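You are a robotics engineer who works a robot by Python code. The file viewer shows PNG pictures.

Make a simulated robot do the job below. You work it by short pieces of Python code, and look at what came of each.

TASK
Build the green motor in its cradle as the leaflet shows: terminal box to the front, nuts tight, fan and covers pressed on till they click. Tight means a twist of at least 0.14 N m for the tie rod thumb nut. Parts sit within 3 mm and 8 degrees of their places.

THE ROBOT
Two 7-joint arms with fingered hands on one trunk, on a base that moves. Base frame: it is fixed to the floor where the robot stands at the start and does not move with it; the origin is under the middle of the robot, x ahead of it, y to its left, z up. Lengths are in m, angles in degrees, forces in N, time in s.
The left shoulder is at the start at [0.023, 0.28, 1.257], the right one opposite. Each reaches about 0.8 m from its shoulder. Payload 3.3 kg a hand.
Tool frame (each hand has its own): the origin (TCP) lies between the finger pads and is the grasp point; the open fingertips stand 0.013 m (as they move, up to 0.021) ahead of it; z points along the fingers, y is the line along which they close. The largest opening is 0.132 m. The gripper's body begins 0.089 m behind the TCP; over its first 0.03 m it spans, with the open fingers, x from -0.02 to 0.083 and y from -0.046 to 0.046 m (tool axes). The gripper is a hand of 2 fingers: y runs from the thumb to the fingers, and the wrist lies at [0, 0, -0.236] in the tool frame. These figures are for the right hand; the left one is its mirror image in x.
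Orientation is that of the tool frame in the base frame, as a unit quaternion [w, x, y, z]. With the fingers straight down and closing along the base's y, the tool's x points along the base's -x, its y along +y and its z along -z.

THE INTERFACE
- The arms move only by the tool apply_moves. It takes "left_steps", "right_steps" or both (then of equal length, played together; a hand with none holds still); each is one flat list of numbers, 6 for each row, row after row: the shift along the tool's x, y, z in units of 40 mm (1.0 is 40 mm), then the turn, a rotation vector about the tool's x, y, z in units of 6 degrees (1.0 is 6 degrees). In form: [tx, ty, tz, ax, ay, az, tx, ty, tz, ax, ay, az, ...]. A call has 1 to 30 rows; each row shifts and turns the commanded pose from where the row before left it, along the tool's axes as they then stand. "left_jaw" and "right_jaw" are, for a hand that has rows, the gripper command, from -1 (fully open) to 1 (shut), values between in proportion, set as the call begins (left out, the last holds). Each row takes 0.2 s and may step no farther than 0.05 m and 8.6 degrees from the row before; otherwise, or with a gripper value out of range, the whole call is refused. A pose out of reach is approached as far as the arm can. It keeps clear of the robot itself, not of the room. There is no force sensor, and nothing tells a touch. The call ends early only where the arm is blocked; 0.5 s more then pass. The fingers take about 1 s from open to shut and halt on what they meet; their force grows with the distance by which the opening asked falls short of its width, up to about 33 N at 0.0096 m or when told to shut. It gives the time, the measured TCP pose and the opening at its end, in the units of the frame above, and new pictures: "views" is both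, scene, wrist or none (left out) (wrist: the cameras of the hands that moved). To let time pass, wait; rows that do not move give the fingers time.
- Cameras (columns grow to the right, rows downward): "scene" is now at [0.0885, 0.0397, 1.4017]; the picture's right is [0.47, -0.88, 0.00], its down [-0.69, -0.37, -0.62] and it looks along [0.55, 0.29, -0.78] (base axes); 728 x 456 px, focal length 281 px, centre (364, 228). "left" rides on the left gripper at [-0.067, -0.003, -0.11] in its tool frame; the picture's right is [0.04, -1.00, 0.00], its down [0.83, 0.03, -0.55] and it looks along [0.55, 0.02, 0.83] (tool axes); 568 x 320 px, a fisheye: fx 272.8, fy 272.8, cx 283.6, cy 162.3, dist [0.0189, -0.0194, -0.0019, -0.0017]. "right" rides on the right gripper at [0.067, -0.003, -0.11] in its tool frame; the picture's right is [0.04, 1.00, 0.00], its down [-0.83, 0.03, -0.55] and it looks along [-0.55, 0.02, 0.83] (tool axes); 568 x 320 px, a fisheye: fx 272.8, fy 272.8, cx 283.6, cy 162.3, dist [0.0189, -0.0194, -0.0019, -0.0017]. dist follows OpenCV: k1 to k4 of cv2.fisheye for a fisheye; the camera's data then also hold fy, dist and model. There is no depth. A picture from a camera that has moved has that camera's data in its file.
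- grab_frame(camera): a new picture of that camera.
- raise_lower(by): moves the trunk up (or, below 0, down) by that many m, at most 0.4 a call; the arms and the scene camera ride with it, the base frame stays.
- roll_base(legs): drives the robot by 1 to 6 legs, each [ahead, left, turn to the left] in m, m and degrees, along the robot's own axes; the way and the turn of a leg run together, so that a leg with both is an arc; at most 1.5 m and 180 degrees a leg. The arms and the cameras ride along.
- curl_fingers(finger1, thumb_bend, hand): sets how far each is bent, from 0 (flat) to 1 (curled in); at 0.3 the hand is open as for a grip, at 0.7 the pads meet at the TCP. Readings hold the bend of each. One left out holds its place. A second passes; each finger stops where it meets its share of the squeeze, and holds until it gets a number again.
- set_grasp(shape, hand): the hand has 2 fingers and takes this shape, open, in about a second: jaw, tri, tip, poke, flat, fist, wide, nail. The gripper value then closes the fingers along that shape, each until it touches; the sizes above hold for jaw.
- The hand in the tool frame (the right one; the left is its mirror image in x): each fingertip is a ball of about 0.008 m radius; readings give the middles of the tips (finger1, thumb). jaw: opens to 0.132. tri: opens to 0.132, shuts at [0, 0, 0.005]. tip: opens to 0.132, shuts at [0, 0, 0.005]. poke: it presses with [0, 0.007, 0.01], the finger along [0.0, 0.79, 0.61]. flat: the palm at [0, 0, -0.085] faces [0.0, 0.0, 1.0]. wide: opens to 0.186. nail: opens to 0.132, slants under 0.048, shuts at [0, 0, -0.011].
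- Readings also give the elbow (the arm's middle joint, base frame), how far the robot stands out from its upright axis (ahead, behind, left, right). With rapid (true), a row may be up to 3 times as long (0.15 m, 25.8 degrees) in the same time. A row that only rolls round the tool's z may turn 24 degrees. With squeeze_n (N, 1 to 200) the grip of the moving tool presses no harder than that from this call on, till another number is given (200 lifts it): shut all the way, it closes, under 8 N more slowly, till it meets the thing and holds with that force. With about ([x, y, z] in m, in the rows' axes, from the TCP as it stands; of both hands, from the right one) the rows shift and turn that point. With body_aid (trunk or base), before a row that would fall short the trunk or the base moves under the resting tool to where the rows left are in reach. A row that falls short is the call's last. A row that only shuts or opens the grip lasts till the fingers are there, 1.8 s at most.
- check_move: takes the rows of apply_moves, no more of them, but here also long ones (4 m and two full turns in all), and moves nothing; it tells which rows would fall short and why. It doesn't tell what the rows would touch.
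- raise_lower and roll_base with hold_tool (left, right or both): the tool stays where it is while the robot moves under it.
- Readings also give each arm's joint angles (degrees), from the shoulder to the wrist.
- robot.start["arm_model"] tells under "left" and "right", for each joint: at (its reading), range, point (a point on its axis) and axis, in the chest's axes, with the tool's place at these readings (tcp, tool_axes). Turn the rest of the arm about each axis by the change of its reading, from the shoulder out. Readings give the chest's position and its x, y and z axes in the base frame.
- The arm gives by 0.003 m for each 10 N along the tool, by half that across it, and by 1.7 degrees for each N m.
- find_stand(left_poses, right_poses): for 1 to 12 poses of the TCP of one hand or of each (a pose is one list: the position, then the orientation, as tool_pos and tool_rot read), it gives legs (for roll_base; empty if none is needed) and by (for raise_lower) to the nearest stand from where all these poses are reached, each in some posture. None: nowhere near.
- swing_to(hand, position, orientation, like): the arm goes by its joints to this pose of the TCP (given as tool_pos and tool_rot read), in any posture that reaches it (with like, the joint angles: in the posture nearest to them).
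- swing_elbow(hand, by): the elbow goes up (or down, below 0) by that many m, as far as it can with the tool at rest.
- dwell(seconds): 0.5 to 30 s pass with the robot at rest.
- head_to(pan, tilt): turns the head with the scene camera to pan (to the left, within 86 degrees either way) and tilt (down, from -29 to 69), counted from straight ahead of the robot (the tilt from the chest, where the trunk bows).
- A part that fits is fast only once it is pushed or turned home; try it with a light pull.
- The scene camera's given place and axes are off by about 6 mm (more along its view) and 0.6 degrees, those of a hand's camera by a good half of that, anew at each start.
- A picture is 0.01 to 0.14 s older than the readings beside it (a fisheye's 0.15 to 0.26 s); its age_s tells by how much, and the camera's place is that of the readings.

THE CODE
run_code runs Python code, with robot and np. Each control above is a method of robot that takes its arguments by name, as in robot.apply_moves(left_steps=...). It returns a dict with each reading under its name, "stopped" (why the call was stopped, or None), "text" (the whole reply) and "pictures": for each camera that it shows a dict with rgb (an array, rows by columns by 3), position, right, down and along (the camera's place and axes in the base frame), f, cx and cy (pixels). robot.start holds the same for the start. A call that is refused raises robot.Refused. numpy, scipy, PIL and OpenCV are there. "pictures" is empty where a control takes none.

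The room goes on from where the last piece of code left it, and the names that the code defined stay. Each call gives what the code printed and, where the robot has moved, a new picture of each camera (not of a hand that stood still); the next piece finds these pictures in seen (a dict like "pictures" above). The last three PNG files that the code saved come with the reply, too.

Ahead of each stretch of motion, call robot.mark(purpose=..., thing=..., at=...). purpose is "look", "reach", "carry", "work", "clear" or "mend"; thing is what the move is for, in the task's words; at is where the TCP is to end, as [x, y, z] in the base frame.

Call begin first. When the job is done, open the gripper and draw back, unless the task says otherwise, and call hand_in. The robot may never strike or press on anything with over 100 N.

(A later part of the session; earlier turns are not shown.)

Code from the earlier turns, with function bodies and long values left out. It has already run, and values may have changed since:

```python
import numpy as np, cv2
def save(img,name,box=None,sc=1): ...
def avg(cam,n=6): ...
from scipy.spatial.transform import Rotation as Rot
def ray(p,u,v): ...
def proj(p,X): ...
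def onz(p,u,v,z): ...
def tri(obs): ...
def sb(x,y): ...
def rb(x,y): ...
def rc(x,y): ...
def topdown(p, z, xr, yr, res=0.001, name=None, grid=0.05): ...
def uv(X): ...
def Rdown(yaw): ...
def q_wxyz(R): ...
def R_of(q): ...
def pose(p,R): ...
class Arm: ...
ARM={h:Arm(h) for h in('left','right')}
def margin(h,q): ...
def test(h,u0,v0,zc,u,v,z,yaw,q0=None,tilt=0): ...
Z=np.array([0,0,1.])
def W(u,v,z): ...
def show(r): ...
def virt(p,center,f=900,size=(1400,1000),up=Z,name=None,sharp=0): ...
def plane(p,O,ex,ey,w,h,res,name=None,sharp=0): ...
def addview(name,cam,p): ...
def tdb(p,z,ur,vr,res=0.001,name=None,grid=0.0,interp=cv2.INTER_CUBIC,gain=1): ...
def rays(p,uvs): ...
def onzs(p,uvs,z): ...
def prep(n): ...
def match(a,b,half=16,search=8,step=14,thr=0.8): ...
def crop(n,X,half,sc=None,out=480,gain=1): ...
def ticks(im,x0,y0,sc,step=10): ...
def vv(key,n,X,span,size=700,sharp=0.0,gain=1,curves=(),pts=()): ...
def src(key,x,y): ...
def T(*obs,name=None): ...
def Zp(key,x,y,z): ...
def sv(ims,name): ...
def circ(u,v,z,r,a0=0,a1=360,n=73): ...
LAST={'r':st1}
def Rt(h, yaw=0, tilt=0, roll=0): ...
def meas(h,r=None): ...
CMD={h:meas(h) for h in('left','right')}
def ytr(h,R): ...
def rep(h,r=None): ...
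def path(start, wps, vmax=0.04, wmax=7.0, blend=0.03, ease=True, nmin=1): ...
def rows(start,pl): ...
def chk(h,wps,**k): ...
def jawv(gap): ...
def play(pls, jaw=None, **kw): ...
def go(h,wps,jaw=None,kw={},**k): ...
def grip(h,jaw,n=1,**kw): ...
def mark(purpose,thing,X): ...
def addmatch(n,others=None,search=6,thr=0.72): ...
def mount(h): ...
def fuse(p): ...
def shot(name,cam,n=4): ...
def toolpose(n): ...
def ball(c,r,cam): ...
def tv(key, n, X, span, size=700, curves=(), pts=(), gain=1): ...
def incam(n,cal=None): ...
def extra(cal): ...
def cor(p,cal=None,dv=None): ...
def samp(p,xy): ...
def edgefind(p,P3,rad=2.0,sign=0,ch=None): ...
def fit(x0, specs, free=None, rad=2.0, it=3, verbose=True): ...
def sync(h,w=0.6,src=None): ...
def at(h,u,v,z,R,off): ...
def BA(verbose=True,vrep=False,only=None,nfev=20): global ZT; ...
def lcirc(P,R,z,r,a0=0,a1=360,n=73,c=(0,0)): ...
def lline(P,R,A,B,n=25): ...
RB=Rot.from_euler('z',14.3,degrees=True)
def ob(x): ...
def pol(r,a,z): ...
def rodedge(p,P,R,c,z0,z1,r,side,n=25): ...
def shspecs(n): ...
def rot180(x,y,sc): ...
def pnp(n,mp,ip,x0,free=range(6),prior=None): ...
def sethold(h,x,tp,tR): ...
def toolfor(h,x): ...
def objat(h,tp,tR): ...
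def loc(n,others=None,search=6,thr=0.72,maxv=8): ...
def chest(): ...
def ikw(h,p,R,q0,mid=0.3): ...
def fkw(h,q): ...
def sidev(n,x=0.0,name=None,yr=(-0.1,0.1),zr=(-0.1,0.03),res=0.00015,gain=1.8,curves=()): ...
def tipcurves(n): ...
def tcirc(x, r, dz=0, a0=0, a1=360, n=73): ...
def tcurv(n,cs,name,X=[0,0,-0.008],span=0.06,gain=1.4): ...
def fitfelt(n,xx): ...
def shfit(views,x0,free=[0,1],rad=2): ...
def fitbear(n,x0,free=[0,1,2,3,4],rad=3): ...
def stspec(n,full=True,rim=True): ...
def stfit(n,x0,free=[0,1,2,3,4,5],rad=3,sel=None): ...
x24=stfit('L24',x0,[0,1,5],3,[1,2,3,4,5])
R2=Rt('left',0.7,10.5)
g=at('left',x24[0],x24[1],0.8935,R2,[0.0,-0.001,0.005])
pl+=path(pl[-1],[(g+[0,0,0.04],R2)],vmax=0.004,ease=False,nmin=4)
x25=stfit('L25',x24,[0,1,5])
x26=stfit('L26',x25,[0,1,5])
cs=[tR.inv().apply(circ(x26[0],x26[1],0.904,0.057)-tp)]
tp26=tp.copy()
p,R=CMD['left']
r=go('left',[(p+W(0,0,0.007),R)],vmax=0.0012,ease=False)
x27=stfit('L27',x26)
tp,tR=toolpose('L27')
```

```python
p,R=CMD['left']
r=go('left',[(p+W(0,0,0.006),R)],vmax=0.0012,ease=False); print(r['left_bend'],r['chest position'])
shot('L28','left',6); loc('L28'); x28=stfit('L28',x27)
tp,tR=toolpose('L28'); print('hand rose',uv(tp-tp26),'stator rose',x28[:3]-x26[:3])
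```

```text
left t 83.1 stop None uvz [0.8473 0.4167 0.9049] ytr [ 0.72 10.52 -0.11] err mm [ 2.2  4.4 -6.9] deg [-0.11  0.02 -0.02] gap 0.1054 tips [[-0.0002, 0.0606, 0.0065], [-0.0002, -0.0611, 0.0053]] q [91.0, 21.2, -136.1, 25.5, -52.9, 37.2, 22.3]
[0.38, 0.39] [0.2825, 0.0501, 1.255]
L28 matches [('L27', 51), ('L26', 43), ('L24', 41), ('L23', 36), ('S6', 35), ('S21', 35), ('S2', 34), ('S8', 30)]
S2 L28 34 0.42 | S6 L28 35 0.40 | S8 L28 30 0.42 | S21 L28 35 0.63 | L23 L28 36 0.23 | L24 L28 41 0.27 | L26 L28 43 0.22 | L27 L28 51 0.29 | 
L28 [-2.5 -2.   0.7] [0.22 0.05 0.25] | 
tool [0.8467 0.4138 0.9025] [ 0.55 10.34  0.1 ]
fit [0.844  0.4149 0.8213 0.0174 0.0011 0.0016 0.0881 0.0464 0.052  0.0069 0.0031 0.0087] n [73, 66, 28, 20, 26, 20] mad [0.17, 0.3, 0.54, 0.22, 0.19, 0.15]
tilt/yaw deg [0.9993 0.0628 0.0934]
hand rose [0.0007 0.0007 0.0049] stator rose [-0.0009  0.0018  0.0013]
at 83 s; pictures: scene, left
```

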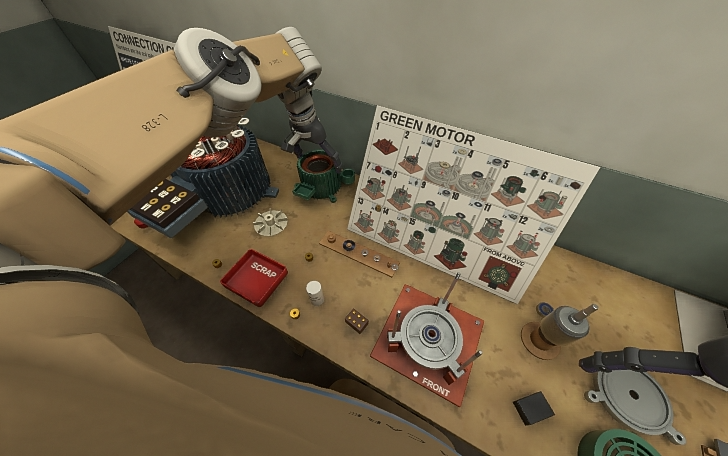

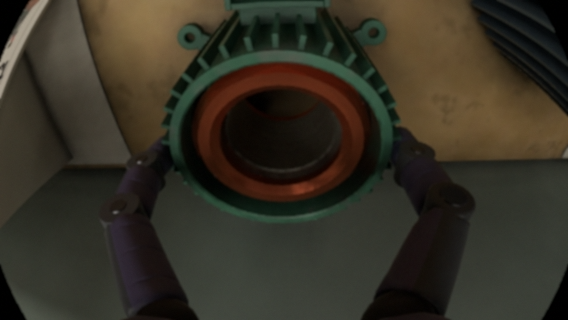

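```python
p,R=CMD['left']
r=go('left',[(p+W(0,0,0.004),R)],vmax=0.0008,ease=False); print(r['left_bend'],r['chest position'])
shot('L29','left',6); loc('L29'); x29=stfit('L29',x28)
tp,tR=toolpose('L29'); print('hand rose',uv(tp-tp26),'stator rose',x29[:3]-x26[:3])
for n,x in(('L26',x26),('L27',x27),('L28',x28),('L29',x29)):
    tp,tR=toolpose(n); print(n,ob(x)[1].inv().apply(tp+tR.apply([[0,0.0606,0.0058],[0,-0.0615,0.0055]])-ob(x)[0]).ravel())
sidev('L29',-0.0095,'a.png',yr=(-0.09,0.09),zr=(-0.085,0.03),res=0.00013,gain=2.5,curves=tipcurves('L29'))
```

```text
left t 84.6 stop None uvz [0.8478 0.4142 0.9077] ytr [ 0.72 10.52 -0.11] err mm [ 2.7  1.9 -8.1] deg [-0.11  0.02 -0.02] gap 0.1052 tips [[-0.0004, 0.0598, 0.0058], [-0.0002, -0.0611, 0.0053]] q [91.5, 21.2, -135.9, 25.8, -53.6, 37.1, 22.0]
[0.38, 0.39] [0.2827, 0.05, 1.255]
L29 matches [('L26', 60), ('L27', 58), ('L24', 55), ('L25', 51), ('L23', 51), ('S2', 42), ('S1', 36), ('L22', 36)]
S1 L29 36 0.68 | S2 L29 42 0.77 | L22 L29 36 0.30 | L23 L29 51 0.27 | L24 L29 55 0.32 | L25 L29 51 0.25 | L26 L29 60 0.29 | L27 L29 58 0.24 | 
L29 [ 0.7 -0.4 -0.9] [-0.04 -0.04  0.28] | 
tool [0.8478 0.4142 0.9081] [ 0.42 10.54  0.05]
fit [0.8415 0.4141 0.8206 0.0004 0.0005 0.0173 0.0881 0.0464 0.052  0.0069 0.0031 0.0087] n [70, 63, 27, 20, 25, 20] mad [0.1, 0.18, 0.45, 0.18, 0.59, 0.17]
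tilt/yaw deg [0.025  0.0259 0.9894]
hand rose [0.0019 0.0011 0.0105] stator rose [-0.0035  0.0009  0.0006]
L26 [ 0.0018 -0.0606  0.0717  0.0023  0.0615  0.0724]
L27 [ 0.0018 -0.0605  0.0719  0.0024  0.0616  0.0725]
L28 [ 0.0041 -0.0604  0.0765  0.003   0.0617  0.0749]
L29 [ 0.0068 -0.0605  0.0818  0.0079  0.0616  0.0821]
at 85 s; pictures: scene, left, a.png
```

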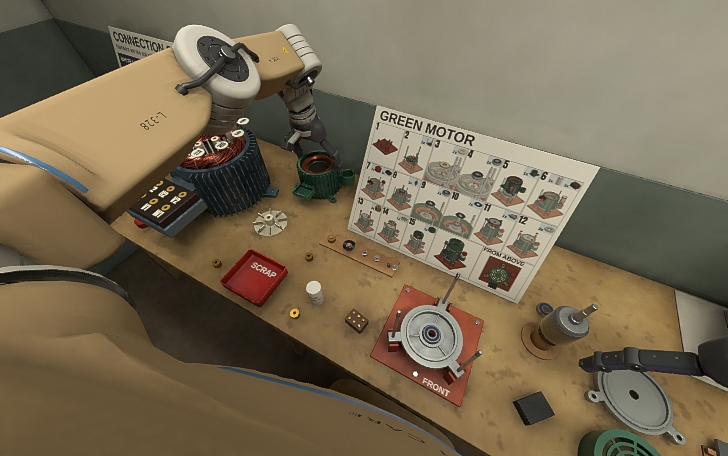

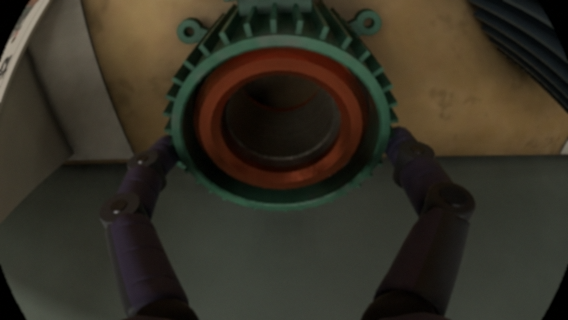

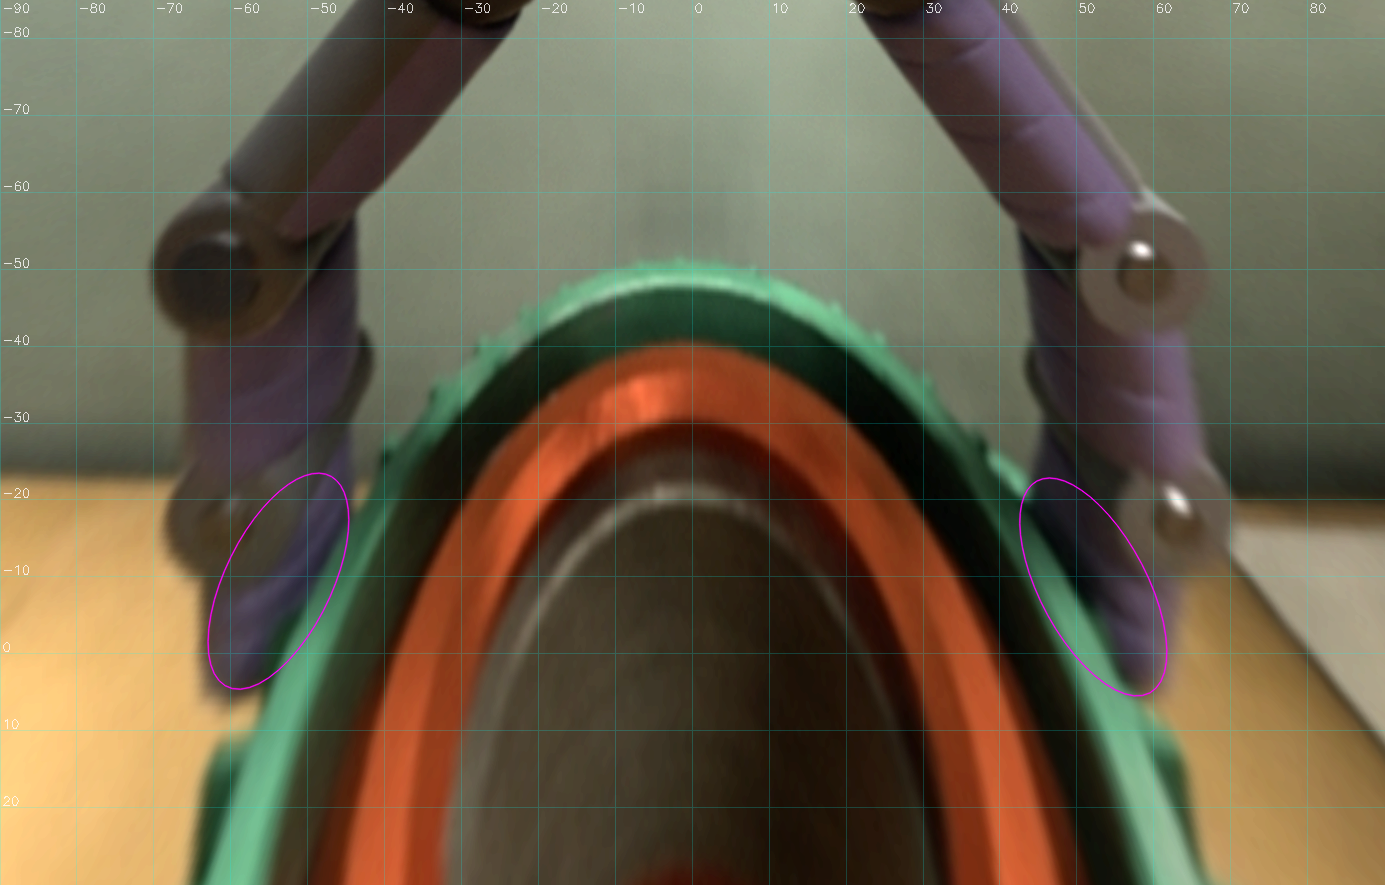

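```python
def quick(n,ref,cam='left'):
    shot(n,cam,4); prep(n)
    for a in ref: match(a,n,search=8)
    BA(only=[n],verbose=False); tp,tR=toolpose(n); return tp
prev=toolpose('L29')[0]
for i,sq in enumerate((27,21,16,12,8)):
    r=robot.apply_moves(left_steps=[0]*18,left_jaw=1.0,squeeze_n=sq); LAST['r']=r
    tp=quick('L30_%d'%i,['L29','L27','L24'])
    print(sq,r['t'],r['left_finger_gap'],r['left_fingertips'],'hand',uv(tp),'cmd z',CMD['left'][0][2])
    if tp[2]-prev[2]>0.0012: break
```

```text
27 85.2 0.1052 [[-0.0004, 0.0598, 0.0058], [-0.0002, -0.0611, 0.0053]] hand [0.8473 0.4142 0.908 ] cmd z 0.915782067108803
21 86.3 0.1062 [[-0.0004, 0.0598, 0.0058], [-0.0002, -0.0611, 0.0053]] hand [0.8476 0.4137 0.9096] cmd z 0.915782067108803
at 86 s; pictures: scene
```

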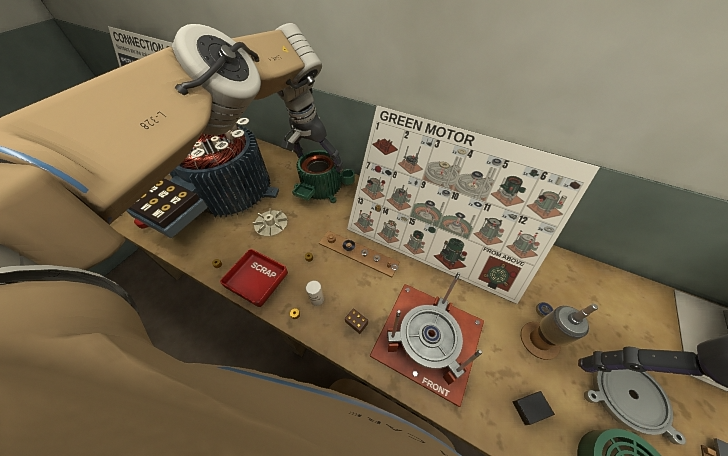

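```python
X=W(0.66,0.445,0.83)
sv([vv('a','L9',X,0.13,size=500),vv('b','S21',X,0.13,size=500),vv('c','L1',X,0.13,size=500)],'a.png')
sv([vv('d','R0',X,0.13,size=500),vv('e','R1',X,0.13,size=500),vv('f','L13',X,0.13,size=500)],'b.png')
cs=[np.array([W(0.537,0.46,z) for z in(0,0.8)]),np.array([W(0.537,-0.453,z) for z in(0,0.8)]),np.array([W(0.457,v,0.82) for v in(-0.6,1)])]
sv([vv('g','S0',W(0.537,0.46,0.2),0.9,gain=2.2,curves=cs),vv('h','R0',W(0.537,0.46,0.5),0.9,gain=2.2,curves=cs)],'c.png')
```

```text
at 86 s; pictures: a.png, b.png, c.png
```

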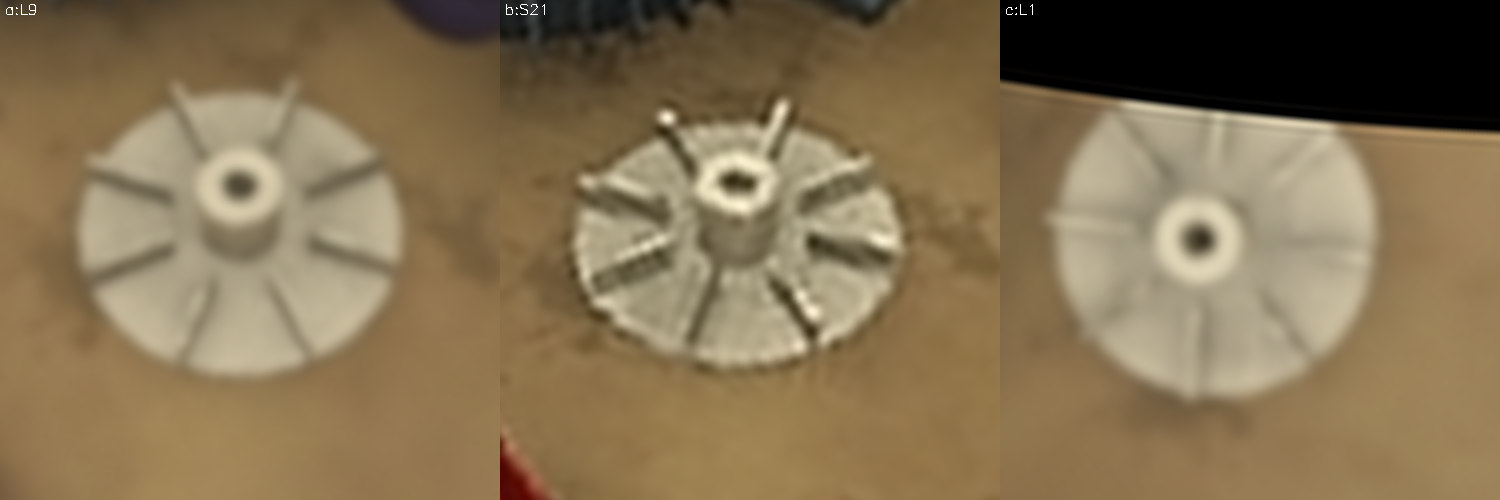

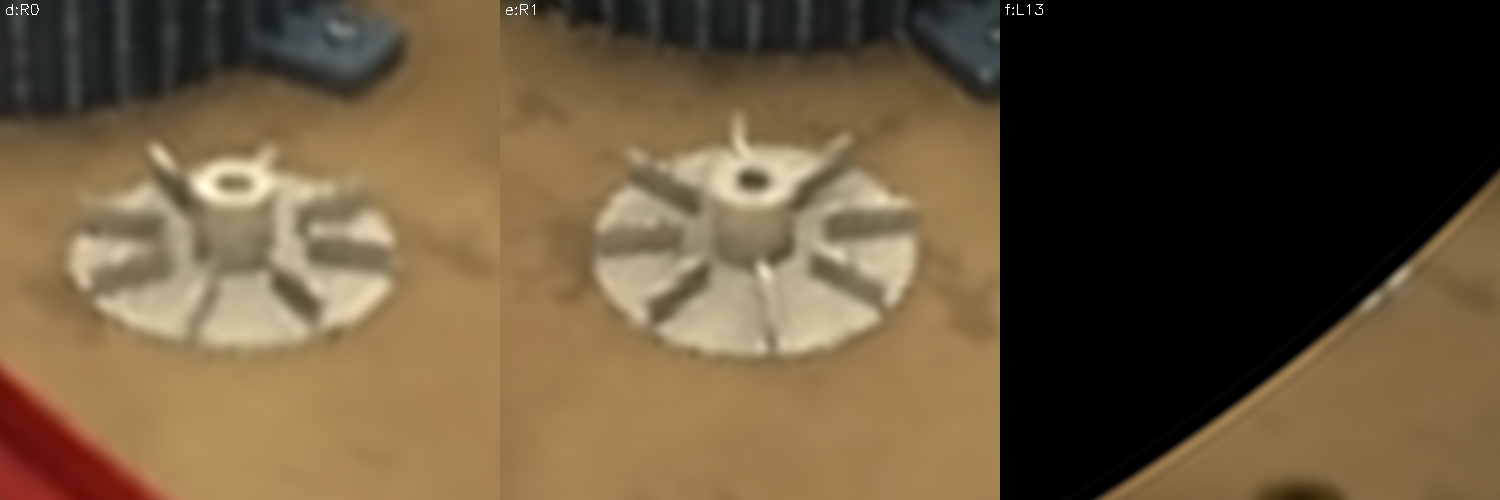

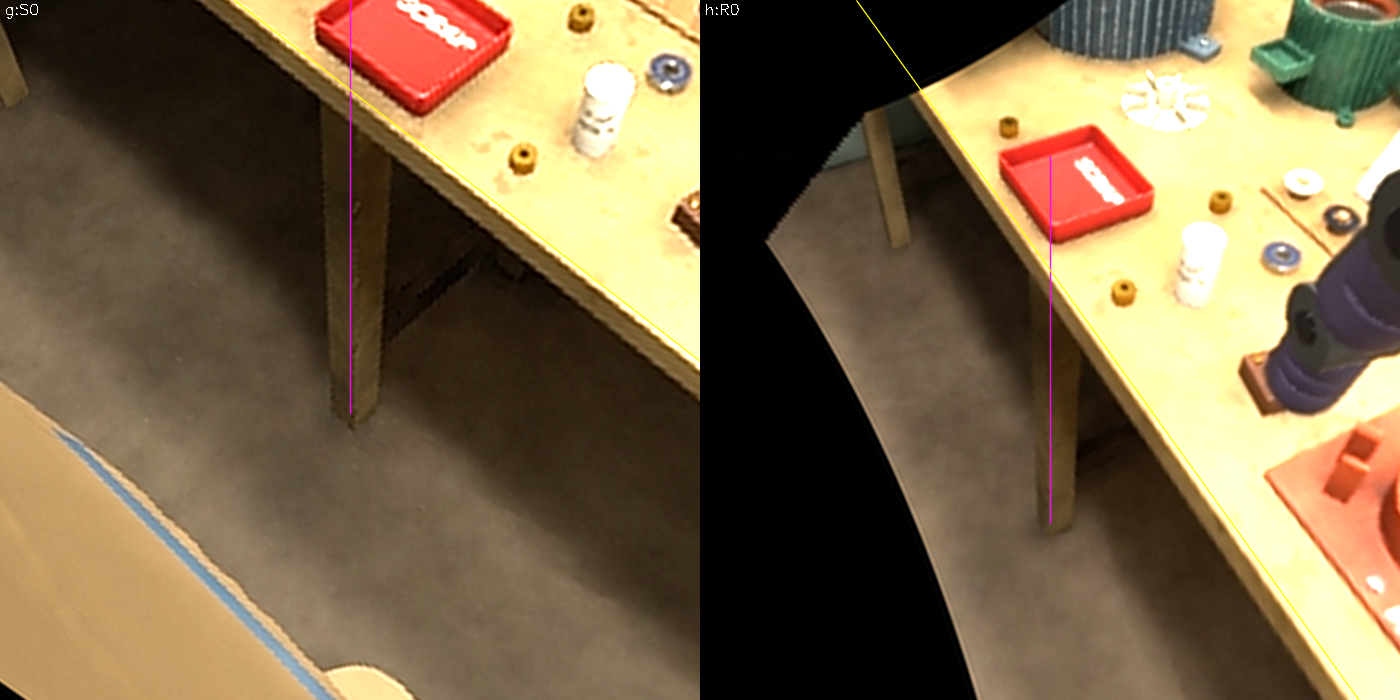

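```python
print('leg',Zp('g',353,431,0),Zp('g',331,414,0),Zp('g',377,410,0),Zp('h',350,535,0))
print('fan hub top',T(('a',240,186),('b',237,182),('c',198,239),('d',233,183),('e',252,179)))
fa=fit([0.664,0.447,0.822,0.042],[('L9',lambda x:circ(*x,100,170)),('L9',lambda x:circ(*x,190,330)),('L1',lambda x:circ(*x,100,300)),('R1',lambda x:circ(*x,150,330))],rad=3)
def ikb(h,base,p,R,q0,mid=0.3):
    u0,v0,yaw,zc=base; Rb=Rot.from_euler('z',14.3+yaw,degrees=True); c=W(u0,v0,zc)+Rb.apply([0.009,0.003,0]); Rb=Rb*Rot.from_euler('y',0.9,degrees=True)
    q,e=ARM[h].ik(Rb.inv().apply(p-c),(Rb.inv()*R).as_matrix(),q0,mid=mid)
    pts=ARM[h].fk(q,True)[2]; return q,e,uv(c+Rb.apply(pts[3])),uv(c+Rb.apply(pts[5]))
def two(su,sv_,sz,syaw=0,tR=48,tL=0,camup=False):
    # tool poses of both hands for the stator standing at (su,sv,sz)
    d=RB.apply(pol(1,240+syaw,0)); c=W(su,sv_,sz)
    RL=Rt('left',-120+syaw,tL); pL=c-0.010*d+0.073*Z-RL.apply([0,-0.001,0.0055])
    RR=Rt('right',60+syaw,tR) if not camup else Rt('right',-120+syaw,-tR); pR=c+0.016*d+0.069*Z-RR.apply([0,-0.001,0.0055])
    return {'left':(pL,RL),'right':(pR,RR)}
qL=[92,30,-125,50,-55,20,-90]; qR=[80,0,-110,60,-60,0,120]
for base in[(0.28,0.13,0,1.255),(0.28,0.15,8,1.255),(0.28,0.15,8,1.15),(0.28,0.15,8,1.08),(0.28,0.19,15,1.15),(0.30,0.13,5,1.15)]:
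    print(base)
    G=two(0.757,0.378,0.82)
    q,e,el,wr=ikb('left',base,*G['left'],qL); print('  L',np.round(q),round(e,4),el,wr)
    for tR_ in(45,55):
      for cu in(False,True):
        G=two(0.757,0.378,0.82,tR=tR_,camup=cu)
        q,e,el,wr=ikb('right',base,*G['right'],qR if not cu else qR[:6]+[-60]); print('  R',tR_,cu,np.round(q),round(e,4),el,wr)
```

```text
leg [0.5204 0.4373 0.    ] [0.5167 0.4788 0.    ] [0.5686 0.436  0.    ] [0.5263 0.439  0.    ]
fan hub top (array([0.6633, 0.4561, 0.844 ]), array([ 0.2, -0.1, -0.1,  0. ,  0. ,  0.1, -0. ,  0.2, -0.2,  0. ]))
fit [0.6636 0.4562 0.822  0.0431] n [69, 73, 71, 71] mad [0.1, 0.08, 0.1, 0.09]
(0.28, 0.13, 0, 1.255)
  L [  94.   19. -115.   63.  -70.   14.  -74.] 0.0 [0.5892 0.4804 1.2626] [0.7611 0.3873 1.1348]
  R 45 False [ 62. -23. -79.  39. -32. -20. -27.] 0.0091 [ 0.5338 -0.01    1.1377] [0.657  0.208  1.0592]
  R 45 True [  76.  -23. -111.   45.  -24.   -7. -172.] 0.0141 [ 0.5511 -0.0114  1.178 ] [0.6575 0.2016 1.0597]
  R 55 False [ 58. -18. -85.  45. -18. -16. -29.] 0.0 [ 0.5314 -0.0322  1.1117] [0.6491 0.193  1.0277]
  R 55 True [  75.  -23. -126.   47.   -6.   -8. -163.] 0.0 [ 0.55   -0.0147  1.1692] [0.6509 0.192  1.0277]
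(0.28, 0.15, 8, 1.255)
  L [  92.   -4. -125.   37.  -68.   29.  -82.] 0.0 [0.5582 0.4268 1.2475] [0.7611 0.3873 1.1348]
  R 45 False [ 65.  -7. -84.  60. -33. -27. -12.] 0.0 [ 0.5898 -0.0245  1.1317] [0.6627 0.2165 1.06  ]
  R 45 True [  85.  -13. -123.   62.  -19.  -13. -154.] 0.0 [0.6039 0.0025 1.21  ] [0.6644 0.2155 1.06  ]
  R 55 False [ 58.  -1. -87.  68. -16. -27. -21.] 0.0 [ 0.5821 -0.0567  1.0992] [0.6491 0.193  1.0277]
  R 55 True [  82.   -9. -129.   68.   -2.  -21. -158.] 0.0 [ 0.6093 -0.0176  1.1931] [0.6509 0.1921 1.0277]
(0.28, 0.15, 8, 1.15)
  L [ 108.   -3. -130.   48.  -70.   40.  -76.] 0.0 [0.5496 0.4349 1.222 ] [0.7611 0.3873 1.1348]
  R 45 False [ 82.  -6. -86.  71. -47. -24.  10.] 0.0 [ 0.6171 -0.0281  1.1083] [0.6627 0.2165 1.06  ]
  R 45 True [  99.   -9. -114.   74.  -30.  -11. -146.] 0.0 [ 0.6132 -0.0132  1.1794] [0.6644 0.2156 1.06  ]
  R 55 False [ 74.   2. -86.  81. -32. -32.   0.] 0.0 [ 0.6181 -0.0644  1.0677] [0.6491 0.193  1.0277]
  R 55 True [  96.   -4. -119.   83.  -16.  -22. -150.] 0.0 [ 0.6227 -0.0367  1.1653] [0.6509 0.1921 1.0278]
(0.28, 0.15, 8, 1.08)
  L [ 119.   -6. -141.   48.  -66.   55.  -74.] 0.0 [0.5344 0.4194 1.1965] [0.7611 0.3873 1.1348]
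  R 45 False [ 95.  -6. -88.  73. -52. -16.  22.] 0.0 [ 0.6186 -0.0257  1.1026] [0.6627 0.2165 1.06  ]
  R 45 True [ 108.   -8. -109.   76.  -36.   -5. -142.] 0.0 [ 0.6063 -0.0191  1.1559] [0.6644 0.2156 1.06  ]
  R 55 False [ 86.   1. -86.  84. -41. -28.  15.] 0.0 [ 0.6288 -0.0613  1.0592] [0.6491 0.193  1.0277]
  R 55 True [ 105.   -2. -112.   87.  -25.  -19. -145.] 0.0 [ 0.6196 -0.0465  1.14  ] [0.6509 0.1921 1.0278]
(0.28, 0.19, 15, 1.15)
  L [ 105.  -23. -147.   30.  -60.   59.  -72.] 0.0087 [0.5157 0.4115 1.1923] [0.7503 0.3886 1.1345]
  R 45 False [ 83.  12. -88.  92. -49. -30.  21.] 0.0 [ 0.6634 -0.0295  1.113 ] [0.6627 0.2165 1.06  ]
  R 45 True [  99.    9. -111.   94.  -34.  -22. -145.] 0.0 [ 0.6615 -0.0155  1.1819] [0.6644 0.2156 1.06  ]
  R 55 False [ 74.  18. -86.  99. -33. -38.   7.] 0.0 [ 0.6574 -0.0654  1.0685] [0.6491 0.193  1.0277]
  R 55 True [  97.   12. -119.  100.  -16.  -32. -152.] 0.0 [ 0.666  -0.0356  1.1689] [0.6509 0.1921 1.0277]
(0.3, 0.13, 5, 1.15)
  L [ 111.   12. -122.   69.  -71.   29.  -70.] 0.0 [0.5725 0.4743 1.2393] [0.7611 0.3873 1.1348]
  R 45 False [ 81. -13. -85.  65. -47. -25.   8.] 0.0 [ 0.613  -0.0277  1.1053] [0.6627 0.2165 1.06  ]
  R 45 True [  98.  -17. -113.   68.  -32.  -10. -147.] 0.0 [ 0.6095 -0.0147  1.1734] [0.6644 0.2156 1.06  ]
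  R 55 False [ 73.  -6. -85.  76. -32. -32.  -2.] 0.0 [ 0.6166 -0.0647  1.0635] [0.6491 0.193  1.0277]
  R 55 True [  95.  -12. -117.   78.  -17.  -22. -149.] 0.0 [ 0.6215 -0.0395  1.1593] [0.6509 0.1921 1.0278]
at 86 s; pictures: none, as the robot has not moved
```

```python
x30=stfit('L30_1',x29,[0,1,5])
mark('mend','stator housing',W(0.756,0.38,0.897))
p,R=CMD['left']
# unload, open a little, go down, close
tpu=toolpose('L30_1')[0]
pl=[(p-[0,0,0.003],R),(p-[0,0,0.006],R)]
r=play({'left':pl})
g=at('left',x30[0],x30[1],0.8905,R,[0,-0.0005,0.0058])+(p-tpu)*[1,1,0]*0.7
pl=[CMD['left']]*2+path(CMD['left'],[(g,R)],vmax=0.005,ease=False)
r=play({'left':pl},{'left':jawv(0.126)},squeeze_n=200)
shot('L31','left',4); loc('L31'); x31=stfit('L31',x30,[0,1,5]); tp,tR=toolpose('L31')
print('grip point in tool',tR.inv().apply(W(x31[0],x31[1],0.8905)-tp),'cmd-act',uv(CMD['left'][0]-tp))
```

```text
fit [0.8407 0.4138 0.8206 0.0004 0.0005 0.0155 0.0881 0.0464 0.052  0.0069 0.0031 0.0087] n [73, 67, 21, 20, 29, 20] mad [0.17, 0.21, 0.55, 0.31, 0.33, 0.23]
tilt/yaw deg [0.025  0.0259 0.887 ]
left t 86.9 stop None uvz [0.8497 0.4142 0.9087] ytr [ 0.58 10.89  0.08] err mm [ 4.7  2.  -1.1] deg [0.06 0.39 0.11] gap 0.1062 tips [[-0.0004, 0.0598, 0.0058], [-0.0002, -0.0611, 0.0053]] q [91.3, 21.0, -136.2, 25.4, -53.1, 37.3, 22.3]
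left t 89.2 stop None uvz [0.8383 0.4132 0.8959] ytr [ 0.58 10.55  0.13] err mm [ 0.5  1.  -0.3] deg [0.11 0.05 0.12] gap 0.1252 tips [[-0.0003, 0.0708, 0.0048], [-0.0005, -0.0719, 0.003]] q [90.7, 23.7, -131.0, 30.0, -54.3, 31.2, 21.0]
L31 matches [('L24', 48), ('L26', 47), ('L25', 46), ('L27', 45), ('L23', 44), ('L22', 44), ('L30_0', 43), ('L29', 40)]
L22 L31 44 0.35 | L23 L31 44 0.41 | L24 L31 48 0.43 | L25 L31 46 0.35 | L26 L31 47 0.41 | L27 L31 45 0.34 | L29 L31 40 0.34 | L30_0 L31 43 0.43 | 
L31 [-0.3 -0.2 -0.6] [0.15 0.01 0.22] | 
tool [0.8384 0.4128 0.8955] [ 0.36 10.41  0.34]
fit [0.8409 0.4138 0.8206 0.0004 0.0005 0.0186 0.0881 0.0464 0.052  0.0069 0.0031 0.0087] n [73, 70, 20, 20, 30, 20] mad [0.2, 0.27, 0.52, 0.25, 0.5, 0.18]
tilt/yaw deg [0.025  0.0259 1.0648]
grip point in tool [ 0.0015 -0.001   0.0054] cmd-act [-0.0005 -0.0005  0.0007]
at 89 s; pictures: scene, left
```

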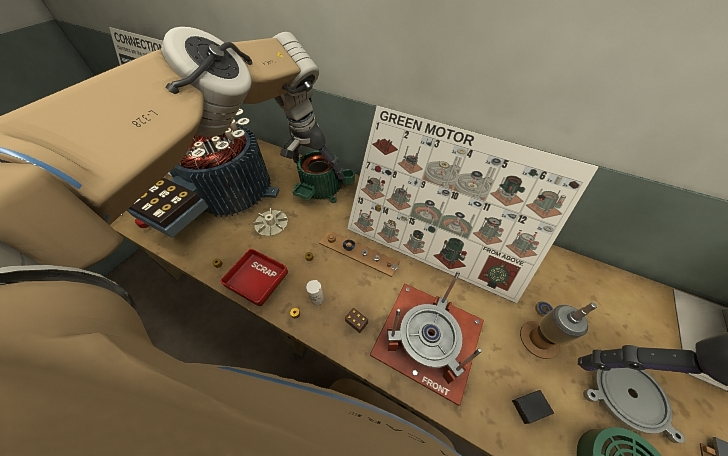

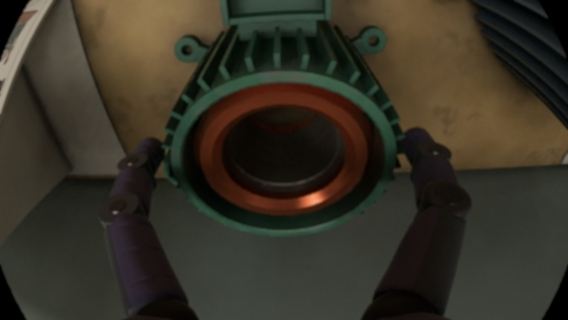

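```python
p,R=CMD['left']; p=p+W(0.005,0.0005,0)
r=play({'left':[(p,R)]*7},{'left':1.0})
d=W(0.757,0.380,0)-W(*x31[:2],0)
pl=[(p+[0,0,0.0015],R),(p+[0,0,0.003],R),(p+[0,0,0.004],R)]
pl+=path(pl[-1],[(p+[0,0,0.004]+d*0.45,Rt('left',0.3,10.5))],vmax=0.005)
r=play({'left':pl})
shot('L32','left',4); loc('L32'); x0=x31.copy(); x0[:2]+=uv(d*0.42)[:2]; x32=stfit('L32',x0,rad=5); tp,tR=toolpose('L32')
print('tips in stator',ob(x32)[1].inv().apply(tp+tR.apply([[0,0.0606,0.0058],[0,-0.0615,0.0055]])-ob(x32)[0]).ravel(),'cmd-act',uv(CMD['left'][0]-tp))
sv([vv('g2','L32',W(x32[0]-0.02,x32[1],0.87),0.2,size=700,gain=2,curves=[s[1](x32) for s in stspec('L32')])],'a.png')
```

```text
left t 90.8 stop None uvz [0.8445 0.4152 0.8945] ytr [ 0.82 10.65 -0.02] err mm [ 1.6  2.4 -1.7] deg [-0.    0.15 -0.12] gap 0.1071 tips [[0.0002, 0.0609, 0.0051], [-0.0007, -0.0604, 0.0047]] q [89.4, 21.1, -135.3, 24.8, -52.1, 36.5, 22.2]
left t 93.8 stop None uvz [0.8063 0.3997 0.8954] ytr [ 0.37 10.88 -0.01] err mm [ 1.2  2.2 -4.8] deg [ 0.    0.38 -0.06] gap 0.1062 tips [[-0.0003, 0.0612, 0.0058], [-0.0007, -0.0604, 0.0047]] q [94.6, 37.1, -118.7, 57.3, -58.5, 11.9, 25.6]
L32 matches [('L31', 36), ('S6', 34), ('S21', 32), ('S2', 32), ('S1', 30), ('L25', 30), ('S8', 29), ('L30_0', 29)]
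S1 L32 30 0.53 | S2 L32 32 0.63 | S6 L32 34 0.58 | S8 L32 29 0.50 | S21 L32 32 0.59 | L25 L32 30 0.47 | L30_0 L32 29 0.38 | L31 L32 36 0.35 | 
L32 [ 0.5 -0.6 -0.2] [-0.02  0.27 -0.04] | 
tool [0.8061 0.4003 0.8958] [ 0.55 10.93  0.08]
fit [ 0.8044  0.4     0.8201 -0.0013 -0.0051  0.0167  0.0881  0.0464  0.052   0.0069  0.0031  0.0087] n [72, 64, 28, 20, 30, 20] mad [0.15, 0.22, 0.48, 0.16, 0.22, 0.15]
tilt/yaw deg [-0.0773 -0.2941  0.958 ]
tips in stator [ 0.0027 -0.0604  0.0699  0.0035  0.0617  0.0705] cmd-act [-0.001  -0.0027  0.0044]
at 94 s; pictures: scene, left, a.png
```

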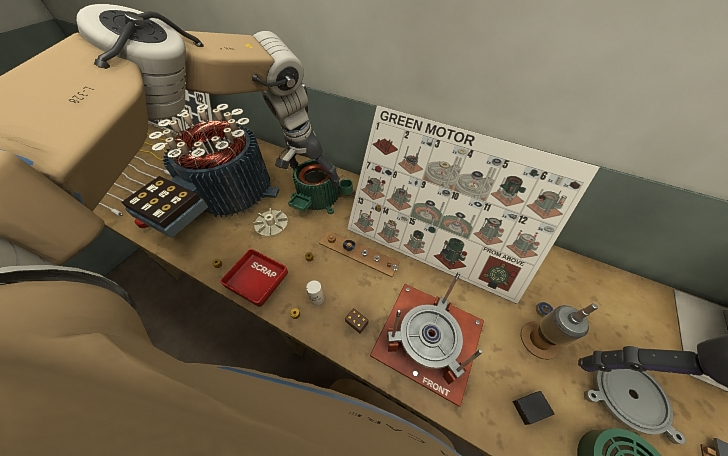

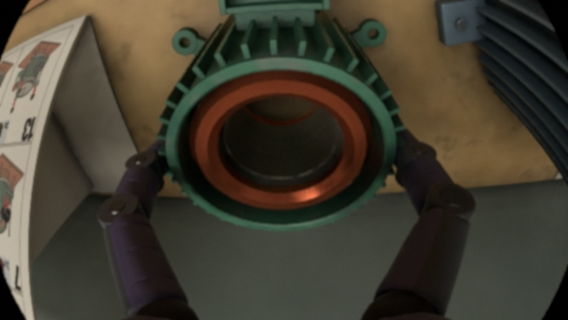

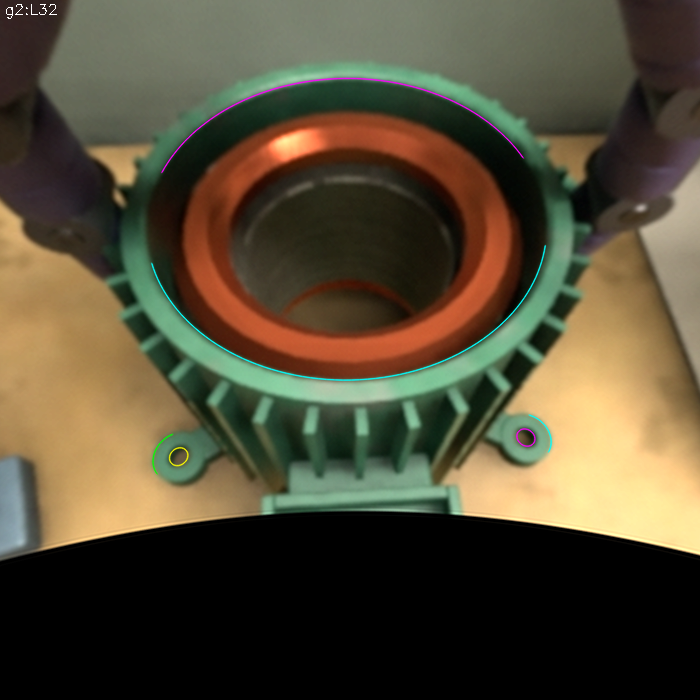

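```python
p,R=CMD['left']; d=W(0.757,0.380,0)-W(*x32[:2],0)
R2=Rt('left',-0.2,10.5)
pl=path(CMD['left'],[(p+d,R2)],vmax=0.006); e=pl[-1][0]
pl+=[(e+W(0.0005,0.001,-0.002),R2),(e+W(0.001,0.002,-0.004),R2)]
r=play({'left':pl})
p,R=CMD['left']
pl=[(p,R)]*2+path(CMD['left'],[(p+[0,0,0.045],R)],vmax=0.015)
r=play({'left':pl},{'left':-1})
shot('L33','left',6); loc('L33'); x0=x32.copy(); x0[:5]=[0.757,0.380,0.82,0,0]; x33=stfit('L33',x0,[0,1,5],rad=4); tp,tR=toolpose('L33')
sv([vv('g2','L33',W(x33[0]-0.02,x33[1],0.87),0.24,size=800,gain=2,curves=[s[1](x33) for s in stspec('L33')])],'a.png')
```

```text
left t 96.5 stop None uvz [0.7601 0.3808 0.8955] ytr [ 0.11 10.55  0.17] err mm [ 1.4  1.2 -0.7] deg [ 0.23  0.05 -0.3 ] gap 0.1057 tips [[0.0004, 0.0609, 0.0049], [-0.0007, -0.0604, 0.0047]] q [96.0, 45.9, -115.1, 78.1, -60.8, 1.8, 33.7]
left t 99.8 stop None uvz [0.76   0.38   0.9418] ytr [-0.13 10.44  0.21] err mm [1.3 0.4 0.6] deg [ 0.22 -0.07 -0.07] gap 0.1319 tips [[-0.0008, 0.0741, 0.0048], [-0.0008, -0.075, 0.0057]] q [101.8, 46.6, -113.2, 80.0, -67.6, 4.1, 34.2]
L33 matches [('S8', 13), ('S6', 11), ('L21', 11), ('S2', 10), ('L32', 10), ('S21', 9), ('L26', 9), ('L24', 9)]
S2 L33 10 0.80 | S6 L33 11 0.71 | S8 L33 13 1.11 | L21 L33 11 0.50 | S21 L33 9 0.83 | L24 L33 9 0.40 | L26 L33 9 0.54 | L32 L33 10 0.63 | 
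L33 [ 0.3 -0.4  0.4] [ 0.07  0.16 -0.02] | 
tool [0.7599 0.3803 0.9413] [-0.05 10.34  0.28]
fit [0.7581 0.3803 0.82   0.     0.     0.0063 0.0881 0.0464 0.052  0.0069 0.0031 0.0087] n [73, 73, 30, 20, 30, 20] mad [0.35, 0.3, 0.45, 0.19, 0.18, 0.2]
tilt/yaw deg [0.     0.     0.3607]
at 100 s; pictures: scene, left, a.png
```

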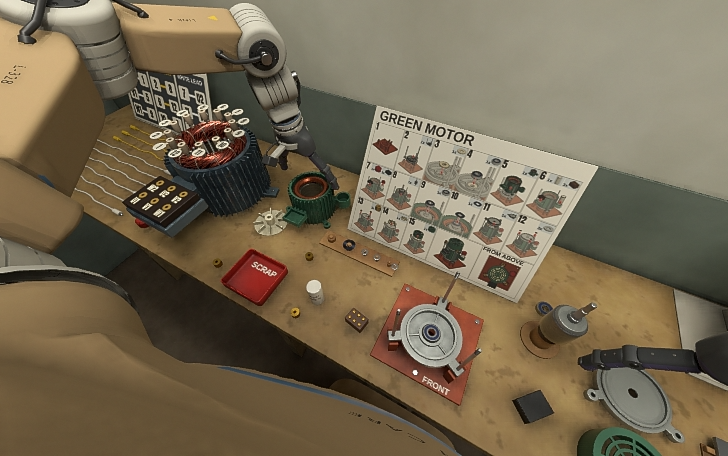

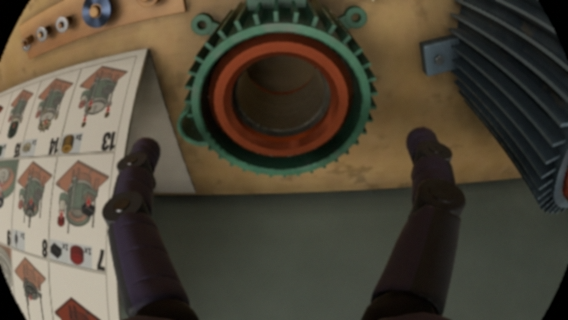

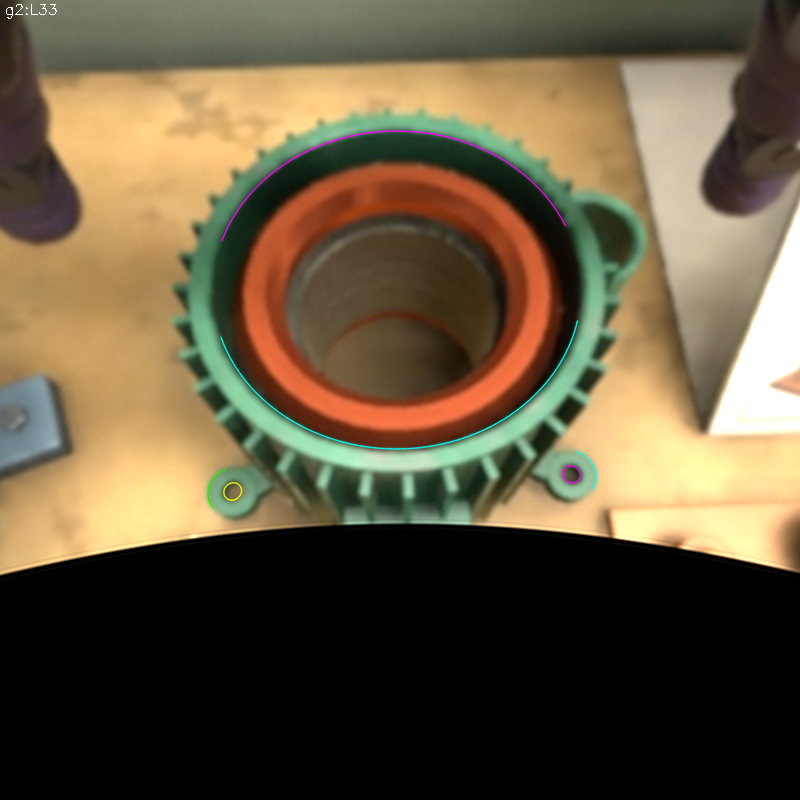

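```python
mark('reach','stator housing',W(0.763,0.389,0.899))
r=robot.roll_base(legs=[[0.011,0.146,5.2]],hold_tool='left'); LAST['r']=r; show(r)
for h in('left','right'): CMD[h]=meas(h); rep(h)
b=r['robot x, y, heading']; print(uv(np.array([b[0],b[1],0])),b[2]-14.3)
shot('L34','left',4); loc('L34'); shot('R34','right',4); loc('R34')
```

```text
stopped None
t 103.1
left_tool_pos [0.6421, 0.5558, 0.9418]
left_tool_rot [-0.013, 0.988, 0.125, 0.09]
left_finger_gap 0.1319
left_joint angles [97.4, 21.1, -105.6, 77.4, -71.9, 0.4, 51.7]
right_tool_pos [0.5853, 0.0679, 1.0381]
right_tool_rot [0.002, -0.17, 0.986, -0.001]
right_finger_gap 0.1266
right_joint angles [126.8, 34.3, -110.7, 136.4, -69.2, 20.2, 100.4]
robot x, y, heading [0.2429, 0.1908, 19.5]
chest position [0.249, 0.1905, 1.2542]
head pan, tilt [27.8, 51.4]
left t 103.1 stop None uvz [0.7595 0.38   0.9418] ytr [ 0.1  10.43  0.19] err mm [0. 0. 0.] deg [0. 0. 0.] gap 0.1319 tips [[-0.0008, 0.0741, 0.0048], [-0.0008, -0.075, 0.0057]] q [97.4, 21.1, -105.6, 77.4, -71.9, 0.4, 51.7]
right t 103.1 stop None uvz [ 0.5839 -0.0788  1.0381] ytr [5.27 0.21 0.15] err mm [0. 0. 0.] deg [0. 0. 0.] gap 0.1266 tips [[-0.0001, 0.071, 0.0051], [0.0005, -0.0715, 0.004]] q [126.8, 34.3, -110.7, 136.4, -69.2, 20.2, 100.4]
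[0.2825 0.1249 0.    ] 5.199999999999999
L34 matches [('L33', 58), ('L21', 12), ('S2', 10), ('S8', 9), ('S1', 9), ('L27', 9), ('L26', 9), ('L25', 9)]
S1 L34 9 0.48 | S2 L34 10 0.80 | S8 L34 9 0.50 | L21 L34 12 0.60 | L25 L34 9 0.45 | L26 L34 9 0.62 | L27 L34 9 0.53 | L33 L34 58 0.24 | 
L34 [ 0.4 -0.1  1.4] [0.06 0.04 0.08] | 
tool [0.7604 0.3803 0.9404] [ 0.05 10.38  0.28]
R34 matches [('S2', 363), ('S21', 355), ('S1', 352), ('S8', 343), ('R1', 309), ('S6', 298), ('R21', 281), ('R8', 266)]
S1 R34 80 0.40 | R1 R34 80 0.32 | S2 R34 80 0.37 | S6 R34 80 0.32 | R8 R34 80 0.50 | S8 R34 80 0.44 | S21 R34 80 0.35 | R21 R34 80 0.28 | 
R34 [-2.5 -0.2  0.7] [ 0.05 -0.03  0.12] | 
tool [ 0.5844 -0.0808  1.037 ] [5.19 0.3  0.07]
at 103 s; pictures: scene, right
```

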